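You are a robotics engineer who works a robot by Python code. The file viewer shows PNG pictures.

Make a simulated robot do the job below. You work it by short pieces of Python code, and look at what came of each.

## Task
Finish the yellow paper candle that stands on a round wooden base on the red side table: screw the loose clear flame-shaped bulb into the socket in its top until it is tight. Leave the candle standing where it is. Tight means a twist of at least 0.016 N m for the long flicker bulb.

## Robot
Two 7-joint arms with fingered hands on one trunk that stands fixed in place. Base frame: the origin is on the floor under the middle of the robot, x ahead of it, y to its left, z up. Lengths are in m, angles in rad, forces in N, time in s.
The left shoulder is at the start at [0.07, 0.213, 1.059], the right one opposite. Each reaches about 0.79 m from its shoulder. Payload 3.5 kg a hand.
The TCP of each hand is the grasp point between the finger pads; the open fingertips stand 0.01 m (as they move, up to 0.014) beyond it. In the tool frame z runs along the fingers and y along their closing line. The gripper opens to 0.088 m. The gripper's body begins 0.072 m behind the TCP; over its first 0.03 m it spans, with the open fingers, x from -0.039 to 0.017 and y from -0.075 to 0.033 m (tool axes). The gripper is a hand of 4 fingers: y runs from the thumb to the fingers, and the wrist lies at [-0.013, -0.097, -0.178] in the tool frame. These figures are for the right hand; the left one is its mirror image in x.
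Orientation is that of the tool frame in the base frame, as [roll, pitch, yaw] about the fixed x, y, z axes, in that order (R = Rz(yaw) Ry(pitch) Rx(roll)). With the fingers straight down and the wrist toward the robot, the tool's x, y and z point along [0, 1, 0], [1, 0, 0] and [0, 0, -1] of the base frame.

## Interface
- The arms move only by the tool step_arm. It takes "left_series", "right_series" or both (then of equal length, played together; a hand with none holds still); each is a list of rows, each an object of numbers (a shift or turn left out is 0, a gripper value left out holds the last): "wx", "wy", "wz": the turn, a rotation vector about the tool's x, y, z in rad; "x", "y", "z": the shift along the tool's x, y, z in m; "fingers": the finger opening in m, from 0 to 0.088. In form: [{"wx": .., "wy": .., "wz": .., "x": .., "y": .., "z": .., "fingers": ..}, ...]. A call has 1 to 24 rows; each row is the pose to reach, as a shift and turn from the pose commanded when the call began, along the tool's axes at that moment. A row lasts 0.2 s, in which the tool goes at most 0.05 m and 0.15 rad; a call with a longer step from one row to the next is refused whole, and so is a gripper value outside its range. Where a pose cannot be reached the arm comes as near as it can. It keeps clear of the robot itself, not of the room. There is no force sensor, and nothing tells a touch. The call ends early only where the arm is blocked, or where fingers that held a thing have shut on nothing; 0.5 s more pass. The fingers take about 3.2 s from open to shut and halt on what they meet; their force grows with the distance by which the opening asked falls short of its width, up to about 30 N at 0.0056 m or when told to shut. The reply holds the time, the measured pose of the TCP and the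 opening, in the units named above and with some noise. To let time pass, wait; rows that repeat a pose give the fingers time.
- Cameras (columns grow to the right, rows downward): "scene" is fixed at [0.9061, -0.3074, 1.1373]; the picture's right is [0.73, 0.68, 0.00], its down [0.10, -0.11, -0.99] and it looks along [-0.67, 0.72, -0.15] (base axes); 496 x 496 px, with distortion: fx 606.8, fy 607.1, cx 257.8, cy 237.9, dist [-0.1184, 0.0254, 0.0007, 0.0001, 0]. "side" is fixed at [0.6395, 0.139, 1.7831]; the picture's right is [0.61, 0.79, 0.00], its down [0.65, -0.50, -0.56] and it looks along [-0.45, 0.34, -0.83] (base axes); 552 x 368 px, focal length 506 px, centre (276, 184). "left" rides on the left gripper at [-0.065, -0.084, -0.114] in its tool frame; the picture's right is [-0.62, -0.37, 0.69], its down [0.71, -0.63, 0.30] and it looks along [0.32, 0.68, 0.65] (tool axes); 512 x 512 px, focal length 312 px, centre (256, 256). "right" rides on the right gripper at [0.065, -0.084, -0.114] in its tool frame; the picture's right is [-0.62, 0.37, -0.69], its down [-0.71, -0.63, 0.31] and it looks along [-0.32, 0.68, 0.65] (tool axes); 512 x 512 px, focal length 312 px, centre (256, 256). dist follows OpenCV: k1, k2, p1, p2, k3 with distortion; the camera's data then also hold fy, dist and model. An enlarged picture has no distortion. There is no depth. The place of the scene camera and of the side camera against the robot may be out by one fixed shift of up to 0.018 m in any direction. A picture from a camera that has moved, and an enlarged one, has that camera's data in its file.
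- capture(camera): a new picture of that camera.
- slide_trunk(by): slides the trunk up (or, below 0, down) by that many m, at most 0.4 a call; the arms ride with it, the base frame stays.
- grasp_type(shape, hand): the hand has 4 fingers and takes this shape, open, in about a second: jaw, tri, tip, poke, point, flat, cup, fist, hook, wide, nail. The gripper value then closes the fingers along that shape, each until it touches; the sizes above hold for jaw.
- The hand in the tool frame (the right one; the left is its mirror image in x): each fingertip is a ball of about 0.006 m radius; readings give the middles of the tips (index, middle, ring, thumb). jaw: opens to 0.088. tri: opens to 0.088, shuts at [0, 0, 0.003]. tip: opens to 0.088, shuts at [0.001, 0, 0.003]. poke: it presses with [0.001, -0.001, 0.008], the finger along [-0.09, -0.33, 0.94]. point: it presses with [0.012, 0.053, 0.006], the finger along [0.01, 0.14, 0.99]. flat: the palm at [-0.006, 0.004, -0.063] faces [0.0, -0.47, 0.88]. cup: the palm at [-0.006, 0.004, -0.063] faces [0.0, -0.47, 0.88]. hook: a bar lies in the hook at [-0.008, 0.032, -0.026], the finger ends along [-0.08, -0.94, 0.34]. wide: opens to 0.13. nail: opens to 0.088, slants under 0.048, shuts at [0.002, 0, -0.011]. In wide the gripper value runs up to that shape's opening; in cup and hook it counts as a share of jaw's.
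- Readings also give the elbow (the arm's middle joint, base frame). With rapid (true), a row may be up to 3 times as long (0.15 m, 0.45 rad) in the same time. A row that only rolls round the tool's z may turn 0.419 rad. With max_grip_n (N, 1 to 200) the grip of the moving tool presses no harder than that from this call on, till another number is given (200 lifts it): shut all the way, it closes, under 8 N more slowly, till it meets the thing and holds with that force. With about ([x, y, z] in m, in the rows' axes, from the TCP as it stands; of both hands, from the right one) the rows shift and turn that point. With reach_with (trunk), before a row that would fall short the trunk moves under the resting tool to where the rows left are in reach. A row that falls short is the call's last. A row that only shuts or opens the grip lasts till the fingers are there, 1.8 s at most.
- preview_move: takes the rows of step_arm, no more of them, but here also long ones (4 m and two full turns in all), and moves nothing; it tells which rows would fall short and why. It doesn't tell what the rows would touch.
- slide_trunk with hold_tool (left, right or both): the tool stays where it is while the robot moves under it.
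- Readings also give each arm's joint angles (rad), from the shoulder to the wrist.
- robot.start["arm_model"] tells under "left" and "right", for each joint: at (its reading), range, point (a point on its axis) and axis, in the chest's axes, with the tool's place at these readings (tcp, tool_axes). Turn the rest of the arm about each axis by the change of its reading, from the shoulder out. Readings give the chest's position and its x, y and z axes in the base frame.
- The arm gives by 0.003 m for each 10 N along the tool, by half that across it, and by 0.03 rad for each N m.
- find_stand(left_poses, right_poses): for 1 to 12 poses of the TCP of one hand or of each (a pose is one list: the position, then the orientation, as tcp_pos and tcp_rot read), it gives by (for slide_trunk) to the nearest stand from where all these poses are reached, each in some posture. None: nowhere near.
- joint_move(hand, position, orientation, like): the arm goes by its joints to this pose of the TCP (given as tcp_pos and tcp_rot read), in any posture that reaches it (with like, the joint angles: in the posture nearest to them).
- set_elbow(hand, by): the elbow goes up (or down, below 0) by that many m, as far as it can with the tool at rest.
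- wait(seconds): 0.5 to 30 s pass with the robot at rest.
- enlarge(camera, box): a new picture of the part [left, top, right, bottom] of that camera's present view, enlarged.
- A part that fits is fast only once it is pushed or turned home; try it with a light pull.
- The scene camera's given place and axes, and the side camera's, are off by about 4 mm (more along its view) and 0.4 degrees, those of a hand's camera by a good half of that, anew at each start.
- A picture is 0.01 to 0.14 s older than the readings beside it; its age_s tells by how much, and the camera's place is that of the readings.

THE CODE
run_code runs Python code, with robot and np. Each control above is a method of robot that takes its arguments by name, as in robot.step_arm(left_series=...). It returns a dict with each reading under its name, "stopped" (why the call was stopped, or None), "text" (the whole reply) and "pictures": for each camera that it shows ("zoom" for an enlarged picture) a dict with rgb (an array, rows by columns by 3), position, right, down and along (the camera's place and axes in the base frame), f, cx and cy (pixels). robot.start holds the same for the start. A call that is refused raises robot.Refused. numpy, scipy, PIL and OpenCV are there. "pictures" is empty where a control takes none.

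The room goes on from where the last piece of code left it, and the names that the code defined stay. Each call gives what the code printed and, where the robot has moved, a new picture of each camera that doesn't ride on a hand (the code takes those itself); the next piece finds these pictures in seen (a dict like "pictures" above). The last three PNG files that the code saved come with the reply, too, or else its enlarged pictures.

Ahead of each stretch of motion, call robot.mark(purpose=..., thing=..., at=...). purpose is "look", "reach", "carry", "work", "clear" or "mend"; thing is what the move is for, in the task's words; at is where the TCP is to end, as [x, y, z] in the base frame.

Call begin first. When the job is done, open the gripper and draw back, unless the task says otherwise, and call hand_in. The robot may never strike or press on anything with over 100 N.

Request:
begin()

```text
The code runs in /workdir/runs/start0.
time_s: 0.0
left_tcp_pos: [0.3558, 0.435, 1.1421]
left_tcp_rot: [-3.141, 0.0, 1.573]
left_grip_width: 0.0876
left_shape: jaw
left_fingertips: [[-0.0048, 0.0486, 0.0021], [0.009, 0.0497, 0.0033], [0.0229, 0.0501, 0.0], [-0.0004, -0.0503, 0.0009]]
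left_joint angles: [2.964, -0.061, -1.307, 1.763, -1.203, -0.689, -0.162]
left_elbow: [0.1317, 0.2234, 1.3486]
right_tcp_pos: [0.5247, 0.0101, 1.1461]
right_tcp_rot: [-3.141, 0.002, 1.571]
right_grip_width: 0.0877
right_shape: jaw
right_fingertips: [[0.0046, 0.049, 0.0026], [-0.009, 0.0494, 0.0037], [-0.0234, 0.0508, 0.0003], [0.0003, -0.0506, 0.0008]]
right_joint angles: [2.674, -0.091, 0.969, 1.194, 1.126, -0.653, -0.278]
right_elbow: [0.2157, -0.1612, 1.3126]
trunk travel left (down, up): [-0.622, 0.218]
chest position: [0.0015, 0.002, 1.059]
chest axes: [[1.0, -0.0002, -0.0022], [0.0002, 1.0, -0.0013], [0.0022, 0.0013, 1.0]]
at 0 s; pictures: scene, side
```

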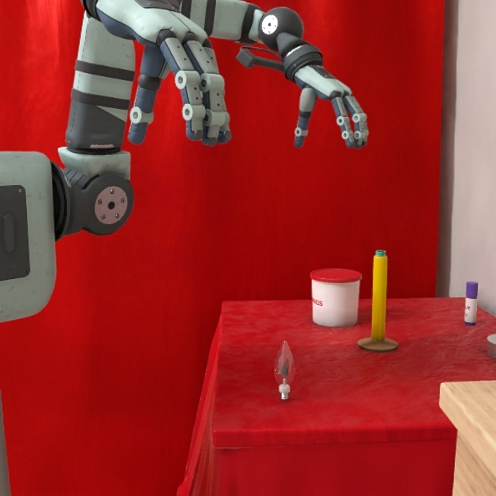

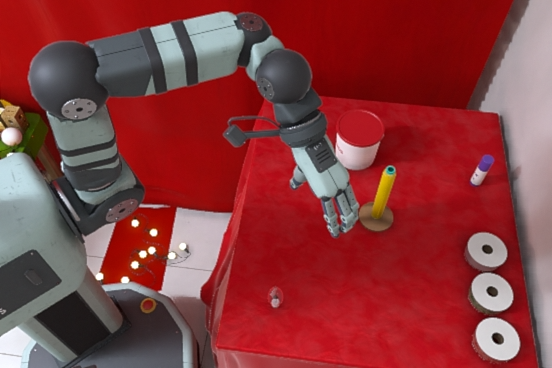

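```python
import json
from PIL import Image
print(robot.start.keys())
print(json.dumps(robot.start['arm_model'], default=str))
for k,v in robot.start['pictures'].items():
    print(k,{a:b for a,b in v.items() if a!='rgb'})
Z={}
def zoom(name,cam,box):
    r=robot.enlarge(camera=cam,box=box)
    p=r['pictures']['zoom']; Z[name]=p
    Image.fromarray(p['rgb']).save(name+'.png')
    print(name,p['rgb'].shape,{a:b for a,b in p.items() if a!='rgb'})
    return p
zoom('sb','scene',[240,325,330,415])
zoom('sc','scene',[320,240,440,360])
zoom('db','side',[245,268,305,328])
```

```text
dict_keys(['stopped', 'text', 'time_s', 'left_tcp_pos', 'left_tcp_rot', 'left_grip_width', 'left_shape', 'left_fingertips', 'left_joint angles', 'left_elbow', 'right_tcp_pos', 'right_tcp_rot', 'right_grip_width', 'right_shape', 'right_fingertips', 'right_joint angles', 'right_elbow', 'trunk travel left (down, up)', 'chest position', 'chest axes', 'pictures', 'arm_model'])
{"left": {"at": [2.96305, -0.06039, -1.30812, 1.76226, -1.20323, -0.68906, -0.16197], "range": [[-1.15192, 2.96706], [-0.40143, 2.56563], [-2.56563, 2.56563], [0.03491, 2.51327], [-1.46608, 1.46608], [-2.00713, 2.00713], [-3.00197, 3.00197]], "point": [[0.0676, 0.144, 0.0005], [0.0676, 0.2115, 0.0006], [0.0831, 0.2061, 0.0876], [0.127, 0.2212, 0.2909], [0.1839, 0.437, 0.2803], [0.2538, 0.4445, 0.2633], [0.287, 0.4445, 0.2195]], "axis": [[0.0, -1.0, -0.0013], [-0.9845, -0.0002, 0.1754], [-0.175, 0.0617, -0.9826], [-0.948, 0.259, 0.1851], [0.2224, 0.1228, 0.9672], [0.1281, -0.9871, 0.0958], [-0.6045, -0.0011, 0.7966]], "slides": [false, false, false, false, false, false, false], "tcp": [0.3513, 0.4321, 0.0858], "tool_axes": [[0.0003, 1.0, 0.0016], [1.0, -0.0003, 0.0034], [0.0034, 0.0016, -1.0]]}, "right": {"at": [2.67367, -0.09076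, 0.96866, 1.19328, 1.12626, -0.65258, -0.27803], "range": [[-1.15192, 2.96706], [-0.40143, 2.56563], [-2.56563, 2.56563], [0.03491, 2.51327], [-1.46608, 1.46608], [-2.00713, 2.00713], [-3.00197, 3.00197]], "point": [[0.0677, -0.1468, 0.0001], [0.0677, -0.2143, 0.0], [0.1072, -0.2063, 0.0788], [0.2133, -0.1641, 0.2534], [0.3541, 0.006, 0.2876], [0.4225, -0.006, 0.2673], [0.4557, -0.006, 0.2235]], "axis": [[0.0, -1.0, -0.0013], [0.8935, 0.0006, -0.449], [0.4471, 0.0894, 0.89], [-0.7595, 0.5636, 0.3249], [-0.2414, 0.2196, -0.9452], [-0.2188, -0.9613, -0.1675], [0.6046, 0.0012, -0.7965]], "slides": [false, false, false, false, false, false, false], "tcp": [0.52, 0.0068, 0.0898], "tool_axes": [[0.0002, 1.0, 0.0016], [1.0, -0.0002, 0.0035], [0.0035, 0.0016, -1.0]]}}
scene {'position': array([ 0.9061, -0.3074,  1.1373]), 'right': array([0.7337, 0.6795, 0.    ]), 'down': array([ 0.1041, -0.1124, -0.9882]), 'along': array([-0.6715,  0.725 , -0.1532]), 'f': 606.8, 'cx': 257.8, 'cy': 237.9, 'fy': 607.1, 'dist': array([-1.184e-01,  2.540e-02,  7.000e-04,  1.000e-04,  0.000e+00]), 'model': 'radial', 'age_s': 0.069}
right {'position': array([0.4413, 0.0753, 1.2588]), 'right': array([ 0.3676, -0.6204,  0.6928]), 'down': array([-0.6299, -0.7142, -0.3053]), 'along': array([ 0.6842, -0.3242, -0.6533]), 'f': 311.8, 'cx': 256.0, 'cy': 256.0, 'age_s': 0.031}
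left {'position': array([0.2734, 0.3715, 1.2548]), 'right': array([-0.3712, -0.6202, -0.6911]), 'down': array([-0.63  ,  0.7149, -0.3033]), 'along': array([ 0.6822,  0.3228, -0.6561]), 'f': 311.8, 'cx': 256.0, 'cy': 256.0, 'age_s': 0.026}
side {'position': array([0.6395, 0.139 , 1.7831]), 'right': array([0.6093, 0.7929, 0.    ]), 'down': array([ 0.6547, -0.503 , -0.5642]), 'along': array([-0.4474,  0.3438, -0.8256]), 'f': 505.5, 'cx': 276.0, 'cy': 184.0, 'age_s': 0.093}
sb (496, 496, 3) {'position': array([ 0.9061, -0.3074,  1.1373]), 'right': array([0.7337, 0.6795, 0.    ]), 'down': array([ 0.1041, -0.1124, -0.9882]), 'along': array([-0.6715,  0.725 , -0.1532]), 'f': 3279.6, 'cx': 99.2, 'cy': -471.6, 'age_s': 0.069}
sc (496, 496, 3) {'position': array([ 0.9061, -0.3074,  1.1373]), 'right': array([0.7337, 0.6795, 0.    ]), 'down': array([ 0.1041, -0.1124, -0.9882]), 'along': array([-0.6715,  0.725 , -0.1532]), 'f': 2451.5, 'cx': -251.6, 'cy': -6.5, 'age_s': 0.069}
db (368, 552, 3) {'position': array([0.6395, 0.139 , 1.7831]), 'right': array([0.6093, 0.7929, 0.    ]), 'down': array([ 0.6547, -0.503 , -0.5642]), 'along': array([-0.4474,  0.3438, -0.8256]), 'f': 3100.6, 'cx': 282.1, 'cy': -515.2, 'age_s': 0.093}
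at 0 s; pictures: sb.png, sc.png, db.png
```

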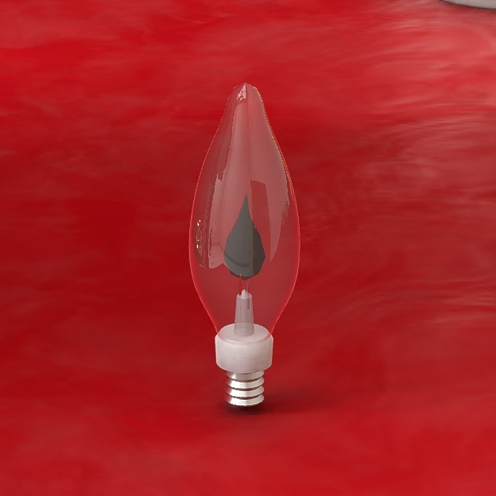

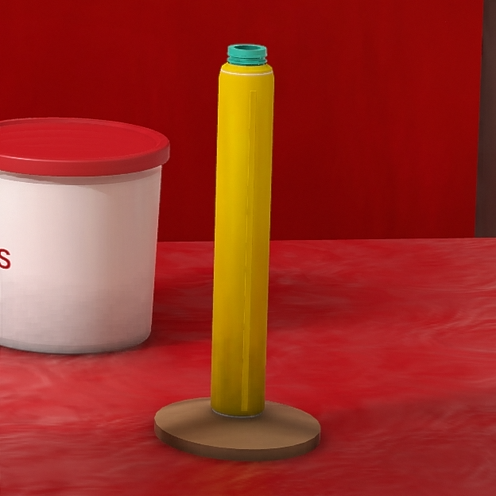

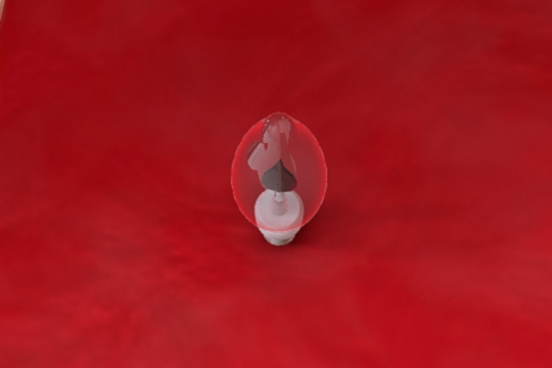

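```python
zoom('dc','side',[345,155,415,240])
for c in ['left','right']:
    r=robot.capture(camera=c); p=r['pictures'][c]; Z[c+'0']=p
    Image.fromarray(p['rgb']).save(c+'0.png')
```

```text
dc (368, 552, 3) {'position': array([0.6395, 0.139 , 1.7831]), 'right': array([0.6093, 0.7929, 0.    ]), 'down': array([ 0.6547, -0.503 , -0.5642]), 'along': array([-0.4474,  0.3438, -0.8256]), 'f': 2188.7, 'cx': -174.3, 'cy': 125.6, 'age_s': 0.093}
at 0 s; pictures: dc.png, left0.png, right0.png
```

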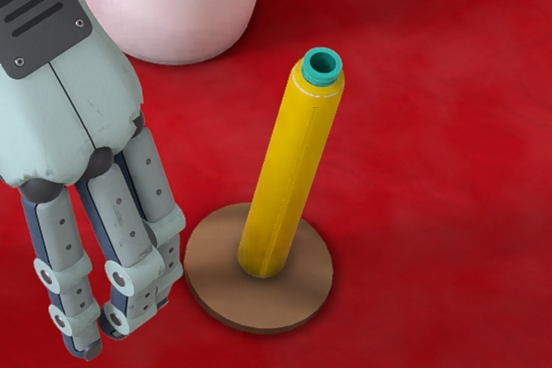

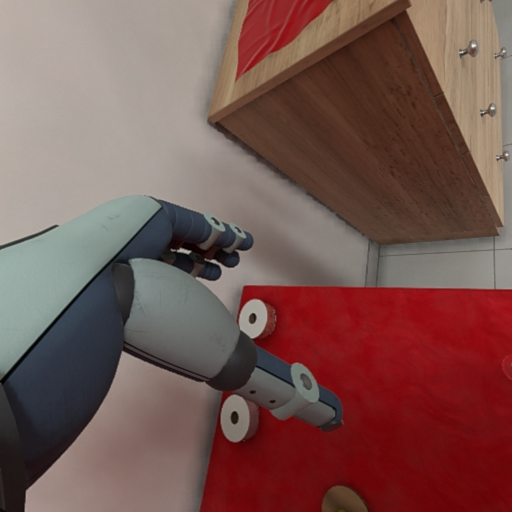

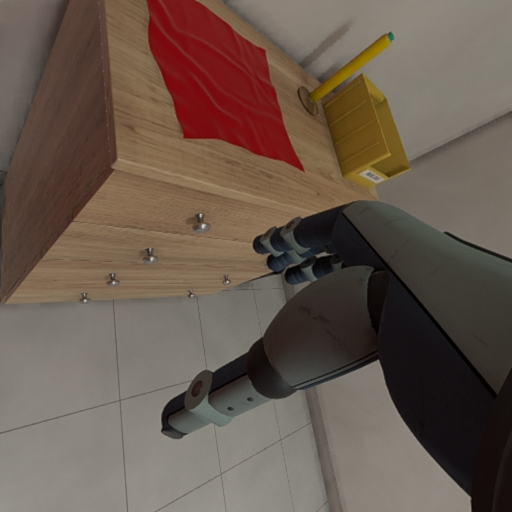

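```python
from scipy.spatial.transform import Rotation as Rot
np.set_printoptions(precision=4,suppress=True,linewidth=150)
def ray(p,u,v):
    d=np.array(p['along'])+np.array(p['right'])*(u-p['cx'])/p['f']+np.array(p['down'])*(v-p['cy'])/p['f']
    return np.array(p['position'],float),d/np.linalg.norm(d)
def tri(*rs):
    A=np.zeros((3,3));b=np.zeros(3)
    for o,d in rs:
        M=np.eye(3)-np.outer(d,d);A+=M;b+=M@o
    x=np.linalg.solve(A,b)
    return x,[round(float(np.linalg.norm(np.cross(x-o,d))),4) for o,d in rs]
def proj(p,x):
    d=np.array(x)-np.array(p['position']);z=d@np.array(p['along'])
    return np.array([p['cx']+p['f']*(d@np.array(p['right']))/z,p['cy']+p['f']*(d@np.array(p['down']))/z])
print('bulb tip',tri(ray(Z['sb'],245.5,85),ray(Z['db'],277,117)))
print('bulb collar top',tri(ray(Z['sb'],244.5,333),ray(Z['db'],279,209)))
print('bulb bottom',tri(ray(Z['sb'],245,405),ray(Z['db'],279.5,235)))
print('flame tip',tri(ray(Z['sb'],246,193),ray(Z['db'],280,158)))
print('socket top',tri(ray(Z['sc'],247,48),ray(Z['dc'],322.5,63)))
print('candle foot',tri(ray(Z['sc'],237,409),ray(Z['dc'],262,258)))
print('base',tri(ray(Z['sc'],237,424),ray(Z['dc'],259,265)))
zoom('ss','scene',[360,240,400,280])
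zoom('ds','side',[370,155,410,190])
zoom('lb','left',[432,330,512,410])
```

```text
bulb tip (array([0.3238, 0.381 , 0.837 ]), [0.0012, 0.0012])
bulb collar top (array([0.3258, 0.3796, 0.7635]), [0.0007, 0.0007])
bulb bottom (array([0.3268, 0.379 , 0.7421]), [0.0007, 0.0007])
flame tip (array([0.3248, 0.3809, 0.8051]), [0.0008, 0.0008])
socket top (array([0.2944, 0.7053, 0.9312]), [0.0001, 0.0001])
candle foot (array([0.2958, 0.7045, 0.7517]), [0.0002, 0.0002])
base (array([0.2958, 0.7044, 0.744 ]), [0.0001, 0.0001])
ss (496, 496, 3) {'position': array([ 0.9061, -0.3074,  1.1373]), 'right': array([0.7337, 0.6795, 0.    ]), 'down': array([ 0.1041, -0.1124, -0.9882]), 'along': array([-0.6715,  0.725 , -0.1532]), 'f': 7402.0, 'cx': -1251.2, 'cy': -22.9, 'age_s': 0.069}
ds (368, 552, 3) {'position': array([0.6395, 0.139 , 1.7831]), 'right': array([0.6093, 0.7929, 0.    ]), 'down': array([ 0.6547, -0.503 , -0.5642]), 'along': array([-0.4474,  0.3438, -0.8256]), 'f': 5315.3, 'cx': -922.6, 'cy': 304.9, 'age_s': 0.093}
lb (512, 512, 3) {'position': array([0.2734, 0.3715, 1.2548]), 'right': array([-0.3712, -0.6202, -0.6911]), 'down': array([-0.63  ,  0.7149, -0.3033]), 'along': array([ 0.6822,  0.3228, -0.6561]), 'f': 1995.6, 'cx': -1126.4, 'cy': -473.6, 'age_s': 0.026}
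at 0 s; pictures: ss.png, ds.png, lb.png
```

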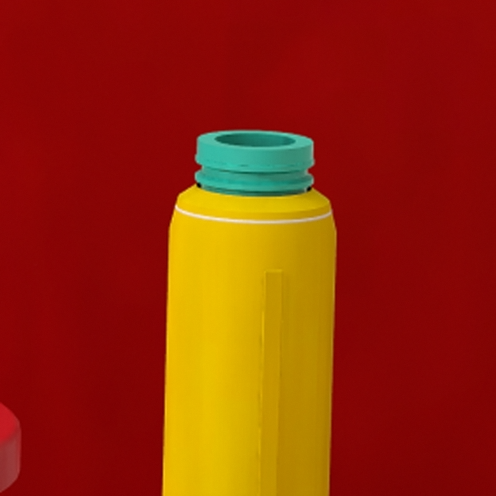

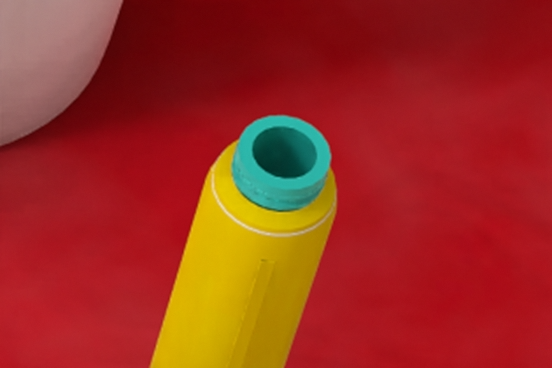

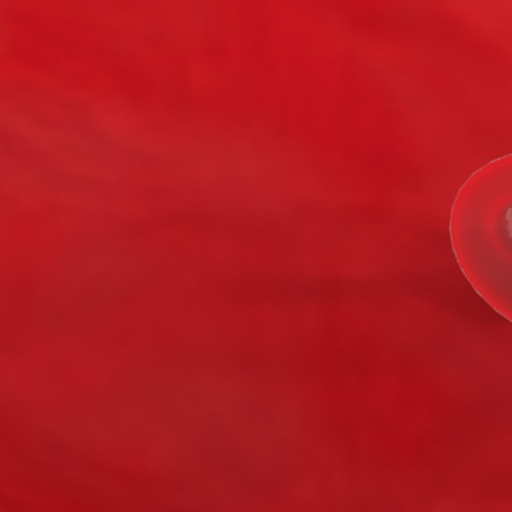

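```python
from scipy.optimize import least_squares
AM=robot.start['arm_model']['left']
at=np.array(AM['at']);rng=np.array(AM['range']);PT=np.array(AM['point']);AX=np.array(AM['axis']);AX/=np.linalg.norm(AX,axis=1)[:,None]
tcp0=np.array(AM['tcp']);TA=np.array(AM['tool_axes']).T
def fk(q,full=False):
    R=np.eye(3);t=np.zeros(3);pts=[]
    for i in range(7):
        pts.append(R@PT[i]+t)
        Ri=Rot.from_rotvec(AX[i]*(q[i]-at[i])).as_matrix()
        t=R@(PT[i]-Ri@PT[i])+t;R=R@Ri
    if full: return R@tcp0+t,R@TA,np.array(pts)
    return R@tcp0+t,R@TA
def Rdown(yaw): return Rot.from_euler('xyz',[np.pi,0,yaw]).as_matrix()
def ik(p,R,q0,chest):
    def f(q):
        pp,RR=fk(q)
        return np.r_[(pp+chest-p)*3,Rot.from_matrix(RR@R.T).as_rotvec(),0.002*(q-q0)]
    s=least_squares(f,np.clip(q0,rng[:,0]+.031,rng[:,1]-.031),bounds=(rng[:,0]+.03,rng[:,1]-.03),max_nfev=40)
    return s.x,np.linalg.norm(s.fun[:6])
def onz(p,u,v,z):
    o,d=ray(p,u,v);return o+d*(z-o[2])/d[2]
S=robot.start['pictures']['side']
for n,uv,z in [('far corner',(498,113),.74),('back left',(263,95),.74),('front left',(215,345),.74),('right',(538,365),.74),('tub',(360,128),.85),('glue',(476,183),.74)]:
    print(n,onz(S,*uv,z))
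import time
t0=time.time()
for dz in [-0.2,-0.1,0,0.1,0.2]:
    ch=np.array([0.0015,0.002,1.059+dz])
    P=np.array([0.295,0.705,0.98])
    q0,e=ik(P,Rdown(2.6),at,ch)
    out=[]
    for sg in (1,-1):
        q=q0.copy();y=2.6
        for k in range(30):
            q2,e2=ik(P,Rdown(y+sg*.15),q,ch)
            if e2>0.004 or np.abs(q2-q).max()>0.7:break
            q=q2;y+=sg*.15
        out.append((round(y,2),q.round(2)))
    print(dz,round(e,4),out)
print(time.time()-t0)
```

```text
far corner [0.2597 1.2049 0.74  ]
back left [-0.1911  0.7307  0.74  ]
front left [0.3153 0.2302 0.74  ]
right [0.7439 0.7223 0.74  ]
tub [0.1275 0.7886 0.85  ]
glue [0.3768 0.9721 0.74  ]
-0.2 0.0 [(3.95, array([ 2.44,  0.56, -1.35,  0.46,  0.04, -1.67,  1.09])), (2.45, array([ 2.94,  0.52, -1.38,  0.89, -0.75, -0.98,  0.29]))]
-0.1 0.0 [(4.4, array([ 2.24,  0.63, -1.24,  0.52,  0.12, -1.76,  1.48])), (1.85, array([ 2.94,  0.9 , -1.44,  0.58, -1.34, -0.85,  0.17]))]
0 0.0 [(4.7, array([ 2.04,  0.75, -1.02,  0.48,  0.2 , -1.81,  1.76])), (0.95, array([ 2.68,  1.28, -0.37,  0.32, -0.32, -1.76, -1.45]))]
0.1 0.0 [(4.85, array([ 1.76,  0.87, -0.71,  0.33,  0.2 , -1.81,  2.  ])), (0.8, array([ 2.03,  1.34,  0.15,  0.26, -0.03, -1.72, -1.94]))]
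0.2 0.0 [(4.7, array([ 1.53,  0.84, -0.48,  0.4 ,  0.33, -1.56,  1.86])), (1.1, array([ 2.21,  1.47, -0.17,  0.6 , -0.42, -1.23, -1.5 ]))]
2.203960418701172
at 0 s; pictures: none, as the robot has not moved
```

```python
last=robot.start
def pose(r=None):
    r=r or last
    return np.array(r['left_tcp_pos']),Rot.from_euler('xyz',r['left_tcp_rot']).as_matrix()
cp,cR=pose()
def row(p,R,f=None,base=None):
    bp,bR=base or (cp,cR)
    d=bR.T@(np.array(p)-bp);w=Rot.from_matrix(bR.T@R).as_rotvec()
    o=dict(x=float(d[0]),y=float(d[1]),z=float(d[2]),wx=float(w[0]),wy=float(w[1]),wz=float(w[2]))
    if f is not None:o['fingers']=float(f)
    return o
B=np.array([0.326,0.38,0.79]);C=np.array([0.295,0.705,0.98])
up=np.array([0,0,1.])
rows=[row(B+up*.09,Rdown(2.32)),row(B,Rdown(2.32)),row(B+up*.1,Rdown(2.32)),row((B+C)/2+up*.12,Rdown(3.3)),row(C+up*.02,Rdown(4.4)),row(C,Rdown(4.4))]+[row(C,Rdown(y)) for y in np.arange(4.0,0.7,-.3)]
r=robot.preview_move(left_series=rows);print(r['text'])
zoom('hl','scene',[285,70,385,170]);zoom('hr','scene',[115,40,245,170]);zoom('hd','side',[270,160,380,245])
```

```text
left hand would fall short: row 1, 2, 3, 4, 5, 17 (row 1: the arm would meet the robot's body; short by 0.088 m and 0.227 rad; the last pose is in reach with the trunk moved by 0.05 m; with reach_with the robot looks for a place from which the rows are in reach)
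left fingertips at the last pose, as now bent (base frame): [[0.334, 0.673, 0.978], [0.342, 0.684, 0.977], [0.35, 0.696, 0.98], [0.253, 0.731, 0.979]]
hl (496, 496, 3) {'position': array([ 0.9061, -0.3074,  1.1373]), 'right': array([0.7337, 0.6795, 0.    ]), 'down': array([ 0.1041, -0.1124, -0.9882]), 'along': array([-0.6715,  0.725 , -0.1532]), 'f': 2939.4, 'cx': -130.9, 'cy': 825.3, 'age_s': 0.069}
hr (496, 496, 3) {'position': array([ 0.9061, -0.3074,  1.1373]), 'right': array([0.7337, 0.6795, 0.    ]), 'down': array([ 0.1041, -0.1124, -0.9882]), 'along': array([-0.6715,  0.725 , -0.1532]), 'f': 2249.0, 'cx': 541.5, 'cy': 748.0, 'age_s': 0.069}
hd (368, 552, 3) {'position': array([0.6395, 0.139 , 1.7831]), 'right': array([0.6093, 0.7929, 0.    ]), 'down': array([ 0.6547, -0.503 , -0.5642]), 'along': array([-0.4474,  0.3438, -0.8256]), 'f': 2188.7, 'cx': 63.9, 'cy': 103.9, 'age_s': 0.093}
at 0 s; pictures: scene, side, hl.png, hr.png, hd.png
```

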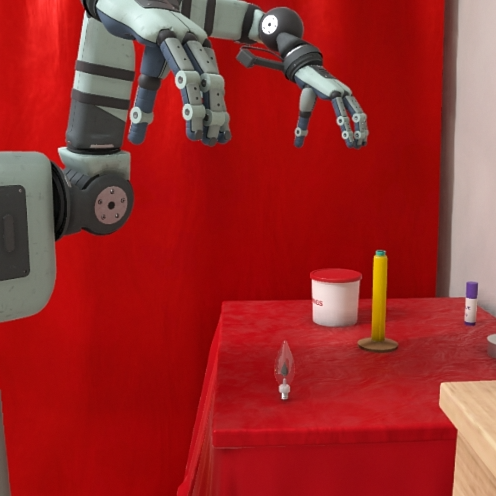

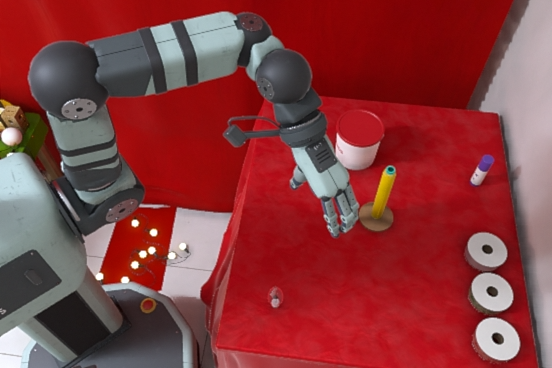

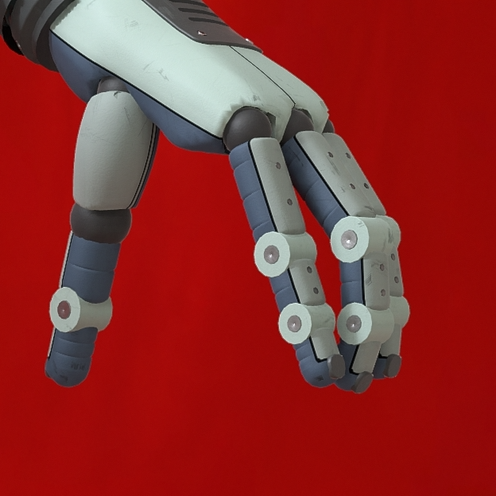

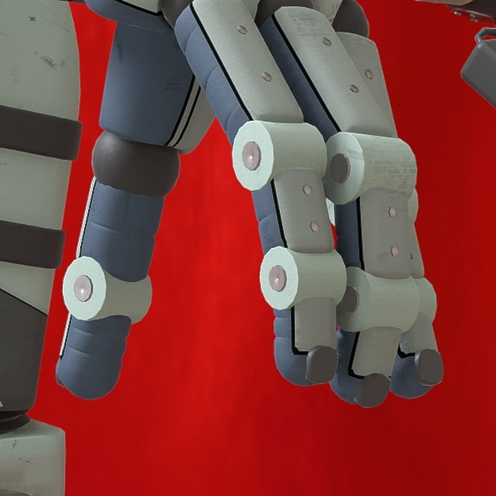

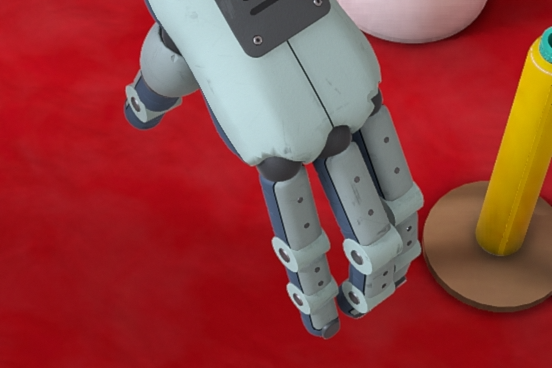

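```python
def tips(r,h='left'):
    p=np.array(r[h+'_tcp_pos']);R=Rot.from_euler('xyz',r[h+'_tcp_rot']).as_matrix()
    return p+np.array(r[h+'_fingertips'])@R.T
TL=tips(robot.start);TR=tips(robot.start,'right')
print(TL)
for n,T in (('hl',TL),('hd',TL),('hr',TR),('left0',TL)):
    print(n,[proj(Z[n],t).round(1) for t in T])
print('thumb',tri(ray(Z['hl'],68,366),ray(Z['hd'],144,110)))
print('index',tri(ray(Z['hl'],319,367),ray(Z['hd'],321,317)))
for y in [0.3,0.6,0.9,1.2,1.57,1.9,3.0,3.4,3.8,4.2]:
    r=robot.preview_move(left_series=[row(B+up*.09,Rdown(y)),row(B,Rdown(y))]);print(y,r['text'].split('\n')[0])
```

```text
[[0.4044 0.4303 1.14  ]
 [0.4055 0.4441 1.1388]
 [0.4058 0.458  1.1421]
 [0.3055 0.4345 1.1412]]
hl [array([318.4, 360.5]), array([347.5, 364.6]), array([374.6, 353.7]), array([ 67.4, 357.2])]
hd [array([324.7, 289.4]), array([357.1, 271.7]), array([389.4, 245.9]), array([150.2,  89.4])]
hr [array([418.1, 368.6]), array([370.2, 373.4]), array([320.1, 354.7]), array([104. , 364.1])]
left0 [array([246.2, 246.4]), array([233.2, 262.4]), array([215.6, 276.4]), array([329.5, 414.3])]
thumb (array([0.31  , 0.4287, 1.1385]), [0.0004, 0.0004])
index (array([0.4104, 0.4229, 1.138 ]), [0.0006, 0.0006])
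0.3 every row is in reach
0.6 every row is in reach
0.9 every row is in reach
1.2 every row is in reach
1.57 every row is in reach
1.9 left hand would fall short: row 1, 2 (row 1: joint 4 at its end (1 is at the shoulder); short by 0.057 m and 0.07 rad; the last pose is in reach with the trunk moved by 0.05 m; with reach_with the robot looks for a place from which the rows are in reach)
3.0 left hand would fall short: row 1, 2 (row 1: the arm would meet the robot's body; short by 0.188 m and 0.995 rad; another posture of the arm reaches the last pose; with reach_with the robot looks for a place from which the rows are in reach)
3.4 left hand would fall short: row 1, 2 (row 1: the arm would meet the robot's body; short by 0.206 m and 1.379 rad; another posture of the arm reaches the last pose; with reach_with the robot looks for a place from which the rows are in reach)
3.8 left hand would fall short: row 1, 2 (row 1: the arm would meet the robot's body; short by 0.215 m and 1.78 rad; another posture of the arm reaches the last pose; with reach_with the robot looks for a place from which the rows are in reach)
4.2 left hand would fall short: row 1, 2 (row 1: the arm would meet the robot's body; short by 0.22 m and 2.147 rad; another posture of the arm reaches the last pose; with reach_with the robot looks for a place from which the rows are in reach)
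at 0 s; pictures: scene, side
```

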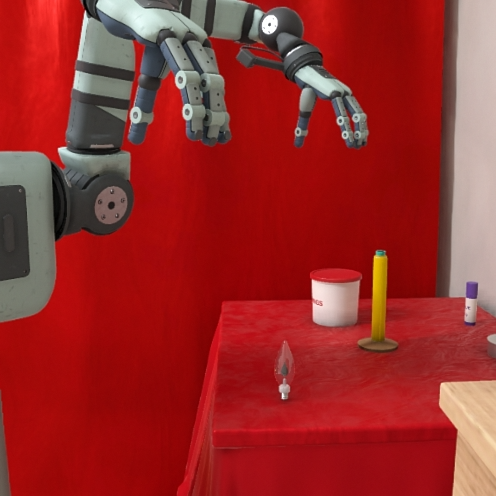

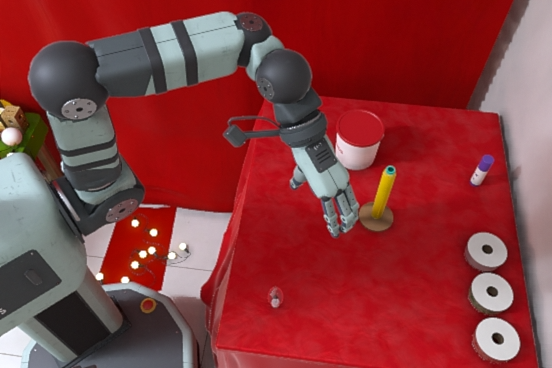

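```python
import cv2
# bulb profile from the scene zoom (v, half width px)
prof=[(85,6),(92,15),(110,22),(130,29),(160,41),(190,50),(220,54),(245,54.5),(275,51),(300,42),(320,32),(333,26)]
prof=np.array([(0.7635+(333-v)*0.000297,w*0.000287) for v,w in prof])
def draw_bulb(img,p,xy,dz=0,col=(0,255,0)):
    for z,r_ in prof:
        pts=np.array([proj(p,[xy[0]+r_*np.cos(a),xy[1]+r_*np.sin(a),z+dz]) for a in np.linspace(0,2*np.pi,40)])
        cv2.polylines(img,[(pts*16).astype(np.int32)],True,col,1,cv2.LINE_AA,4)
im=Z['lb']['rgb'].copy();draw_bulb(im,Z['lb'],(0.3185,0.388),0.002);Image.fromarray(im).save('o1.png')
p=zoom('lc','left',[305,452,385,512]);im=p['rgb'].copy()
pts=np.array([proj(p,[0.288+.04*np.cos(a),0.712+.04*np.sin(a),0.746]) for a in np.linspace(0,2*np.pi,60)])
cv2.polylines(im,[(pts*16).astype(np.int32)],True,(0,255,0),1,cv2.LINE_AA,4);Image.fromarray(im).save('lc.png')
B=np.array([0.3185,0.388,0.793]);C=np.array([0.289,0.713,0.985])
rows=[row(B+up*.07,Rdown(1.57)),row(B,Rdown(1.57)),row(B+up*.06,Rdown(1.57)),row([.31,.47,.95],Rdown(1.8)),row([.30,.58,1.01],Rdown(2.7)),row(C+up*.03,Rdown(3.8)),row(C+up*.02,Rdown(4.5)),row(C,Rdown(4.5)),row(C,Rdown(4.7)),row(C,Rdown(4.85))]
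print(robot.preview_move(left_series=rows)['text'])
```

```text
lc (512, 512, 3) {'position': array([0.2734, 0.3715, 1.2548]), 'right': array([-0.3712, -0.6202, -0.6911]), 'down': array([-0.63  ,  0.7149, -0.3033]), 'along': array([ 0.6822,  0.3228, -0.6561]), 'f': 1995.6, 'cx': -313.6, 'cy': -1126.4, 'age_s': 0.026}
left hand would fall short: row 10 (row 10: the arm would meet the robot's body; short by 0.0 m and 2.775 rad; the last pose is in reach with the trunk moved by 0.1 m; with reach_with the robot looks for a place from which the rows are in reach)
left fingertips at the last pose, as now bent (base frame): [[0.24, 0.71, 0.983], [0.241, 0.696, 0.982], [0.243, 0.683, 0.985], [0.339, 0.719, 0.984]]
at 0 s; pictures: scene, side, o1.png, lc.png
```

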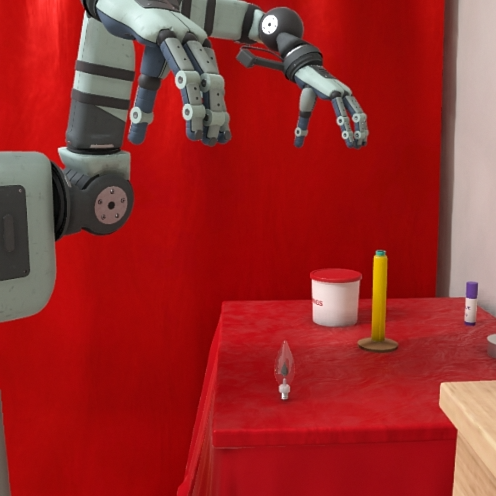

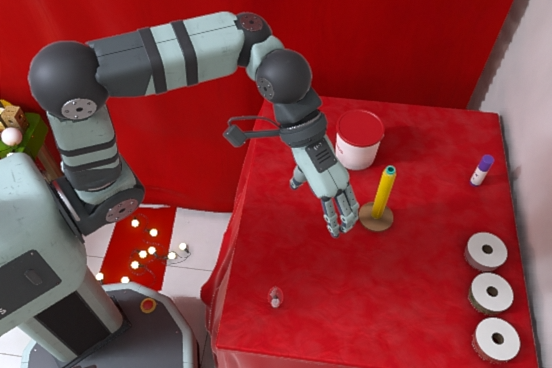

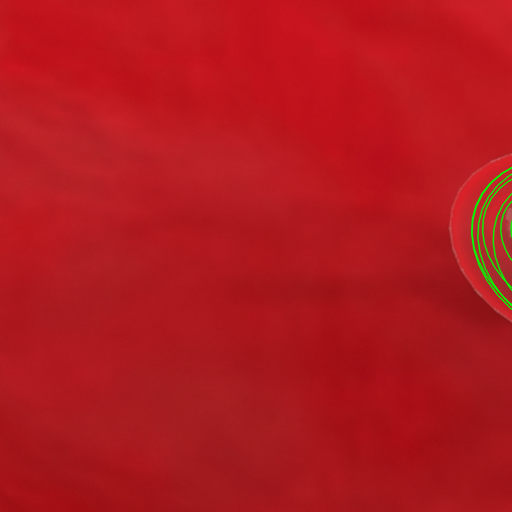

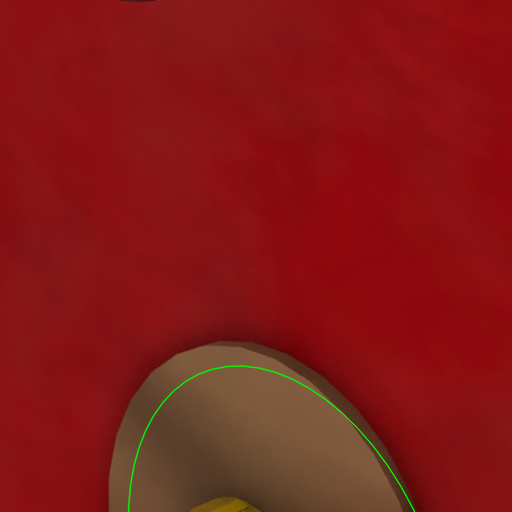

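```python
from scipy.spatial.transform import Slerp
LOG=[]
def show(r):
    print('t',r['time_s'],'stopped',r['stopped'],'pos',r['left_tcp_pos'],'rot',r['left_tcp_rot'],'w',r['left_grip_width'])
    print(' tips',r['left_fingertips'],'q',r['left_joint angles'],'chest',r['chest position'])
def run(path,preview=False,**kw):
    """path: list of (p,R,f)"""
    global cp,cR,last
    rows=[row(p,R,f) for p,R,f in path]
    if preview:
        print(robot.preview_move(left_series=rows)['text']);return
    r=robot.step_arm(left_series=rows,**kw);last=r;LOG.append(r)
    if r['stopped']: print(r['text']);cp,cR=pose(r)
    else: cp,cR=np.array(path[-1][0],float),path[-1][1]
    show(r);return r
def ease(n):
    t=np.arange(1,n+1)/n;return 0.5-0.5*np.cos(np.pi*t)
def line(p,R,n,f0=None,f1=None):
    sl=Slerp([0,1],Rot.from_matrix([cR,R]))
    return [(cp+(np.array(p)-cp)*s,sl(min(s,1)).as_matrix(),None if f1 is None else f0+(f1-f0)*s) for s in ease(n)]
B=np.array([0.3195,0.389,0.794])
robot.mark(purpose='reach',thing='clear flame-shaped bulb',at=B.tolist())
r=robot.grasp_type(shape='tri',hand='left');last=r;show(r)
r=run(line(B+up*.065,Rdown(1.57),12,0.088,0.056))
def cap(name,cam='left'):
    r=robot.capture(camera=cam);p=r['pictures'][cam];Z[name]=p;Image.fromarray(p['rgb']).save(name+'.png');return r
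rc=cap('l1');print(rc['text'])
zoom('s1','scene',[225,290,345,410]);zoom('d1','side',[225,250,330,320])
```

```text
t 0.9 stopped None pos [0.3553, 0.4349, 1.1422] rot [-3.141, 0.0, 1.573] w 0.0862
 tips [[-0.0073, 0.0486, 0.0016], [0.0064, 0.0501, 0.0034], [0.021, -0.0055, -0.042], [-0.0004, -0.0503, 0.0009]] q [2.964, -0.059, -1.307, 1.761, -1.204, -0.691, -0.161] chest [0.0014, 0.002, 1.059]
t 4.5 stopped None pos [0.317, 0.3882, 0.8586] rot [-3.141, 0.0, 1.573] w 0.0553
 tips [[-0.0062, 0.0336, 0.0033], [0.0067, 0.0338, 0.003], [0.0211, -0.0063, -0.0462], [0.0004, -0.0353, 0.0016]] q [2.508, 0.201, -1.211, 2.501, -1.089, 0.147, -1.044] chest [0.0017, 0.002, 1.0592]
taken
s1 (496, 496, 3) {'position': array([ 0.9061, -0.3074,  1.1373]), 'right': array([0.7337, 0.6795, 0.    ]), 'down': array([ 0.1041, -0.1124, -0.9882]), 'along': array([-0.6715,  0.725 , -0.1532]), 'f': 2470.9, 'cx': 135.7, 'cy': -212.5, 'age_s': 0.09}
d1 (368, 552, 3) {'position': array([0.6395, 0.139 , 1.7831]), 'right': array([0.6093, 0.7929, 0.    ]), 'down': array([ 0.6547, -0.503 , -0.5642]), 'along': array([-0.4474,  0.3438, -0.8256]), 'f': 2657.7, 'cx': 268.1, 'cy': -347.0, 'age_s': 0.047}
at 5 s; pictures: scene, side, l1.png, s1.png, d1.png
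```

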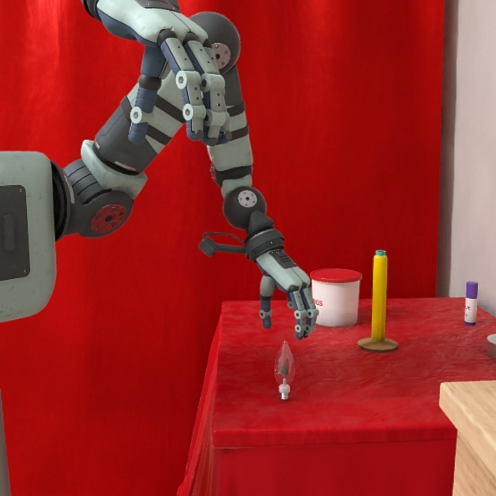

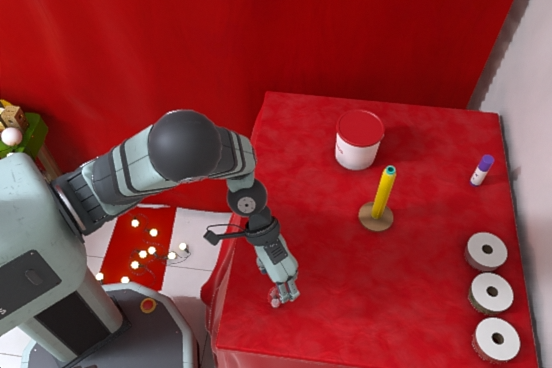

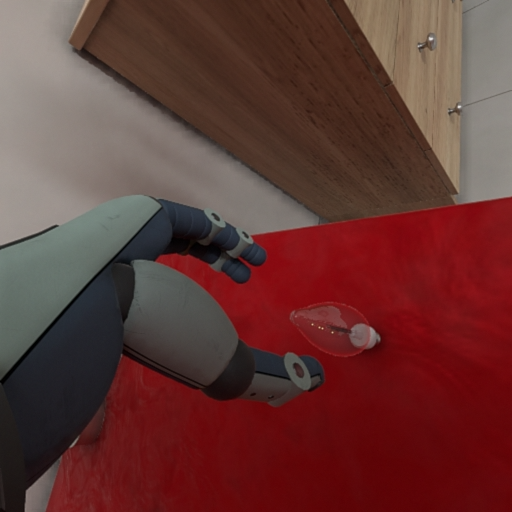

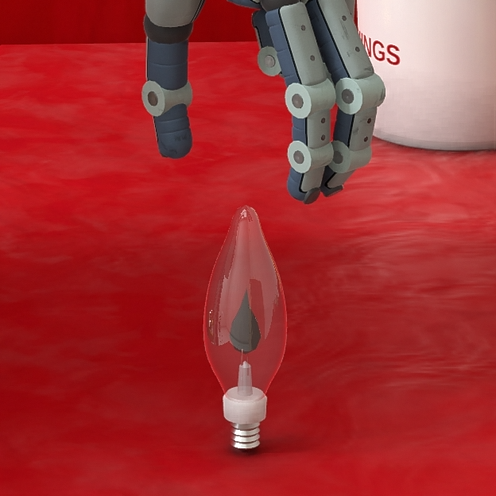

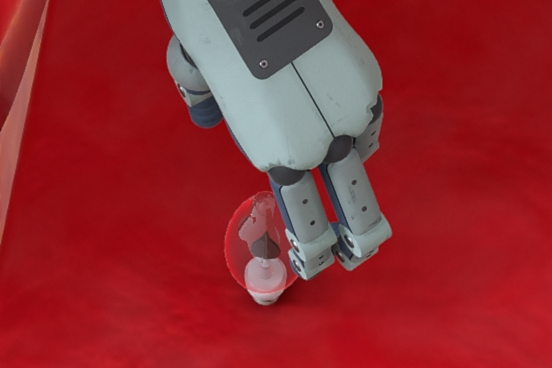

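```python
p=zoom('l1z','left',[210,215,400,405])
T=tips(last);print(T)
for n in ('l1z','s1','d1'):
    print(n,[proj(Z[n],t).round(1) for t in T])
im=p['rgb'].copy();draw_bulb(im,p,(0.3195,0.389),0.002)
for t in T:
    u=proj(p,t);cv2.circle(im,(int(u[0]),int(u[1])),int(p['f']*0.0065/np.linalg.norm(t-p['position'])),(255,255,0),1)
Image.fromarray(im).resize((1024,1024),Image.LANCZOS).save('o1.png')
zoom('s1z','scene',[250,300,330,380])
print([proj(Z['s1z'],t).round(1) for t in T])
```

```text
l1z (512, 512, 3) {'position': array([0.2344, 0.3252, 0.9734]), 'right': array([-0.3712, -0.6217, -0.6897]), 'down': array([-0.6309,  0.7139, -0.3038]), 'along': array([ 0.6813,  0.3224, -0.6572]), 'f': 840.2, 'cx': 124.0, 'cy': 110.5, 'age_s': 0.013}
[[0.3506 0.3821 0.8553]
 [0.3508 0.395  0.8556]
 [0.3107 0.4093 0.9048]
 [0.2817 0.3885 0.857 ]]
l1z [array([138.3, 125.7]), array([ 99.1, 167.6]), array([-101.2,  332.1]), array([275.9, 440.5])]
s1 [array([300.1, 174.2]), array([322.2, 165.7]), array([265.4,  13.1]), array([173.4, 129.3])]
d1 [array([313.5, 228.8]), array([341.2, 208.7]), array([306.5,  50.4]), array([215.1,  81. ])]
s1z (496, 496, 3) {'position': array([ 0.9061, -0.3074,  1.1373]), 'right': array([0.7337, 0.6795, 0.    ]), 'down': array([ 0.1041, -0.1124, -0.9882]), 'along': array([-0.6715,  0.725 , -0.1532]), 'f': 3716.9, 'cx': 48.9, 'cy': -380.9, 'age_s': 0.09}
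[array([296.1, 200.8]), array([329.4, 188.1]), array([244. , -41.5]), array([105.6, 133.3])]
at 5 s; pictures: l1z.png, o1.png, s1z.png
```

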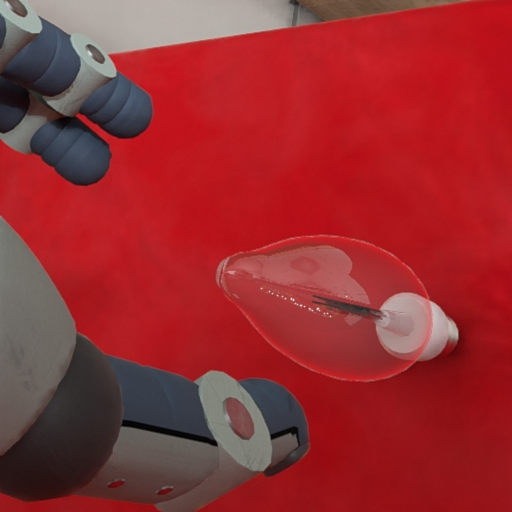

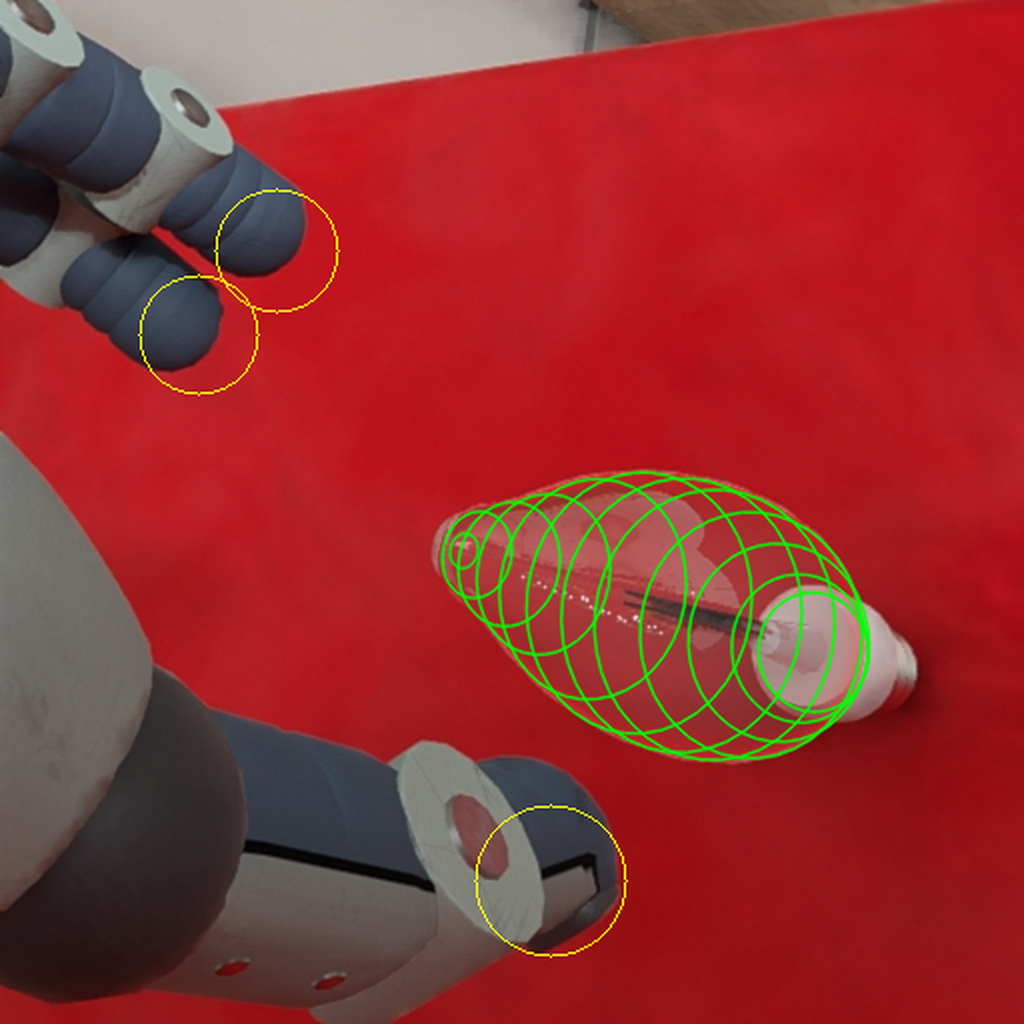

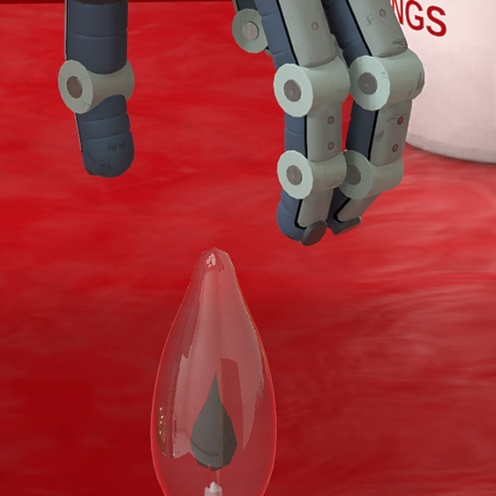

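```python
r=run(line([0.319,0.3893,0.7962],Rdown(1.57),6,0.056,0.043))
p=zoom('l2z','left',[180,215,370,405])
zoom('s2z','scene',[243,325,328,410]);zoom('d2z','side',[230,265,320,325])
T=tips(last);print(T)
for n in ('l2z','s2z','d2z'):
    print(n,[proj(Z[n],t).round(1) for t in T])
```

```text
t 6.1 stopped None pos [0.3195, 0.3874, 0.7965] rot [-3.141, 0.0, 1.573] w 0.0436
 tips [[-0.0075, 0.0273, 0.0033], [0.0079, 0.0286, 0.0035], [0.0211, -0.0063, -0.0462], [-0.0003, -0.0283, 0.002]] q [2.335, 0.393, -1.044, 2.447, -1.098, 0.351, -1.154] chest [0.0018, 0.0023, 1.0588]
l2z (512, 512, 3) {'position': array([0.2351, 0.3221, 0.9094]), 'right': array([-0.37  , -0.6223, -0.6898]), 'down': array([-0.6312,  0.7132, -0.3048]), 'along': array([ 0.6817,  0.3226, -0.6567]), 'f': 840.2, 'cx': 204.8, 'cy': 110.5, 'age_s': 0.031}
s2z (496, 496, 3) {'position': array([ 0.9061, -0.3074,  1.1373]), 'right': array([0.7337, 0.6795, 0.    ]), 'down': array([ 0.1041, -0.1124, -0.9882]), 'along': array([-0.6715,  0.725 , -0.1532]), 'f': 3477.6, 'cx': 87.5, 'cy': -500.1, 'age_s': 0.042}
d2z (368, 552, 3) {'position': array([0.6395, 0.139 , 1.7831]), 'right': array([0.6093, 0.7929, 0.    ]), 'down': array([ 0.6547, -0.503 , -0.5642]), 'along': array([-0.4474,  0.3438, -0.8256]), 'f': 3100.6, 'cx': 282.1, 'cy': -496.8, 'age_s': 0.065}
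[[0.3468 0.38   0.7932]
 [0.3481 0.3954 0.793 ]
 [0.3132 0.4085 0.8427]
 [0.2912 0.387  0.7945]]
l2z [array([218.7, 140.8]), array([171.2, 188.4]), array([-41.7, 330.2]), array([317.6, 397.1])]
s2z [array([300.3, 267.7]), array([340.3, 254. ]), array([273.3,  38.1]), array([161.9, 205.8])]
d2z [array([320.4, 242. ]), array([359. , 218.2]), array([327.5,  57.3]), array([236.5, 104.3])]
at 6 s; pictures: scene, side, l2z.png, s2z.png, d2z.png
```

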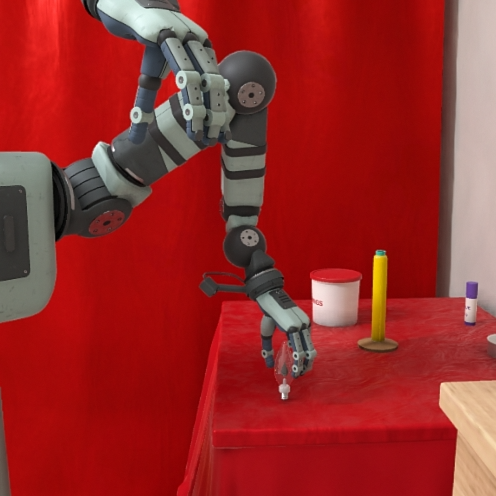

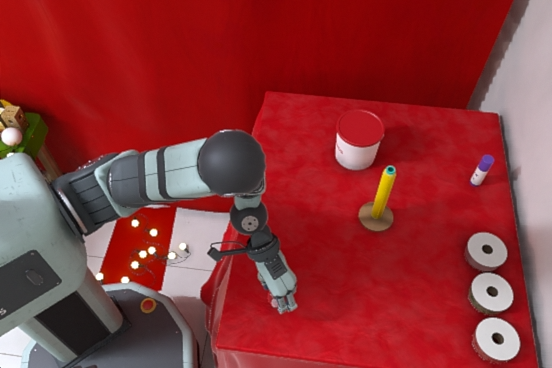

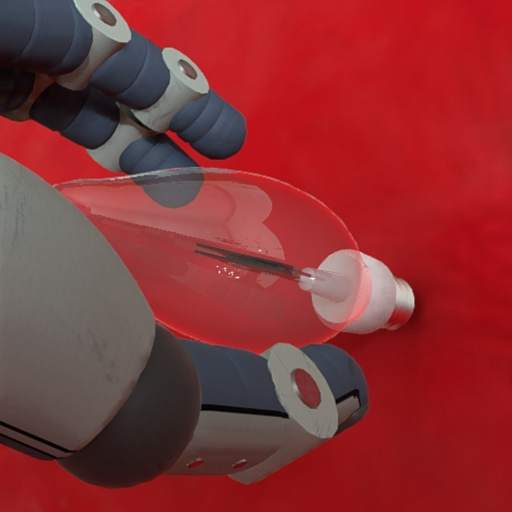

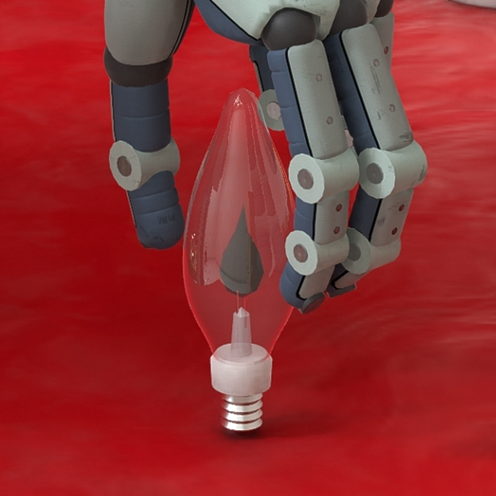

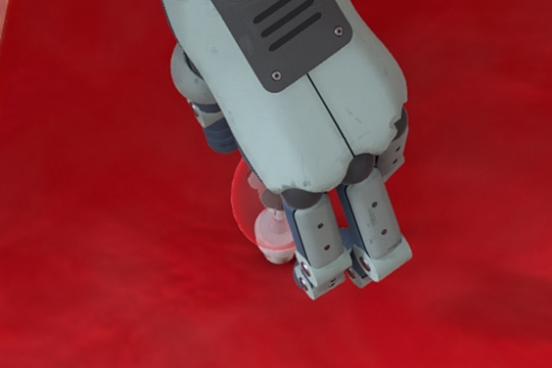

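```python
g=cp+np.array([-0.001,0.0011,-0.0007])
r=run([(g,cR,0.04),(g,cR,0.0),(g,cR,0.0)],max_grip_n=4)
print(r['text'][:300])
p=zoom('l3z','left',[180,215,370,405])
zoom('s3z','scene',[243,325,328,410]);zoom('d3z','side',[230,265,320,325])
```

```text
t 7.9 stopped None pos [0.3164, 0.3882, 0.795] rot [-3.141, 0.0, 1.573] w 0.0269
 tips [[-0.0085, 0.0191, 0.0028], [0.0087, 0.0196, 0.0033], [0.0206, -0.005, -0.0512], [-0.0005, -0.0204, 0.0015]] q [2.332, 0.4, -1.044, 2.443, -1.098, 0.351, -1.157] chest [0.0018, 0.0022, 1.0588]
time_s: 7.9
left_tcp_pos: [0.3164, 0.3882, 0.795]
left_tcp_rot: [-3.141, 0.0, 1.573]
left_grip_width: 0.0269
left_shape: tri
left_fingertips: [[-0.0085, 0.0191, 0.0028], [0.0087, 0.0196, 0.0033], [0.0206, -0.005, -0.0512], [-0.0005, -0.0204, 0.0015]]
left_joint angles: [2.332, 0.4, -1.044, 2.443, -1
l3z (512, 512, 3) {'position': array([0.2346, 0.325 , 0.9086]), 'right': array([-0.3687, -0.6205, -0.692 ]), 'down': array([-0.6303,  0.7142, -0.3046]), 'along': array([ 0.6833,  0.3239, -0.6544]), 'f': 840.2, 'cx': 204.8, 'cy': 110.5, 'age_s': 0.043}
s3z (496, 496, 3) {'position': array([ 0.9061, -0.3074,  1.1373]), 'right': array([0.7337, 0.6795, 0.    ]), 'down': array([ 0.1041, -0.1124, -0.9882]), 'along': array([-0.6715,  0.725 , -0.1532]), 'f': 3477.6, 'cx': 87.5, 'cy': -500.1, 'age_s': 0.053}
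d3z (368, 552, 3) {'position': array([0.6395, 0.139 , 1.7831]), 'right': array([0.6093, 0.7929, 0.    ]), 'down': array([ 0.6547, -0.503 , -0.5642]), 'along': array([-0.4474,  0.3438, -0.8256]), 'f': 3100.6, 'cx': 282.1, 'cy': -496.8, 'age_s': 0.077}
at 8 s; pictures: scene, side, l3z.png, s3z.png, d3z.png
```

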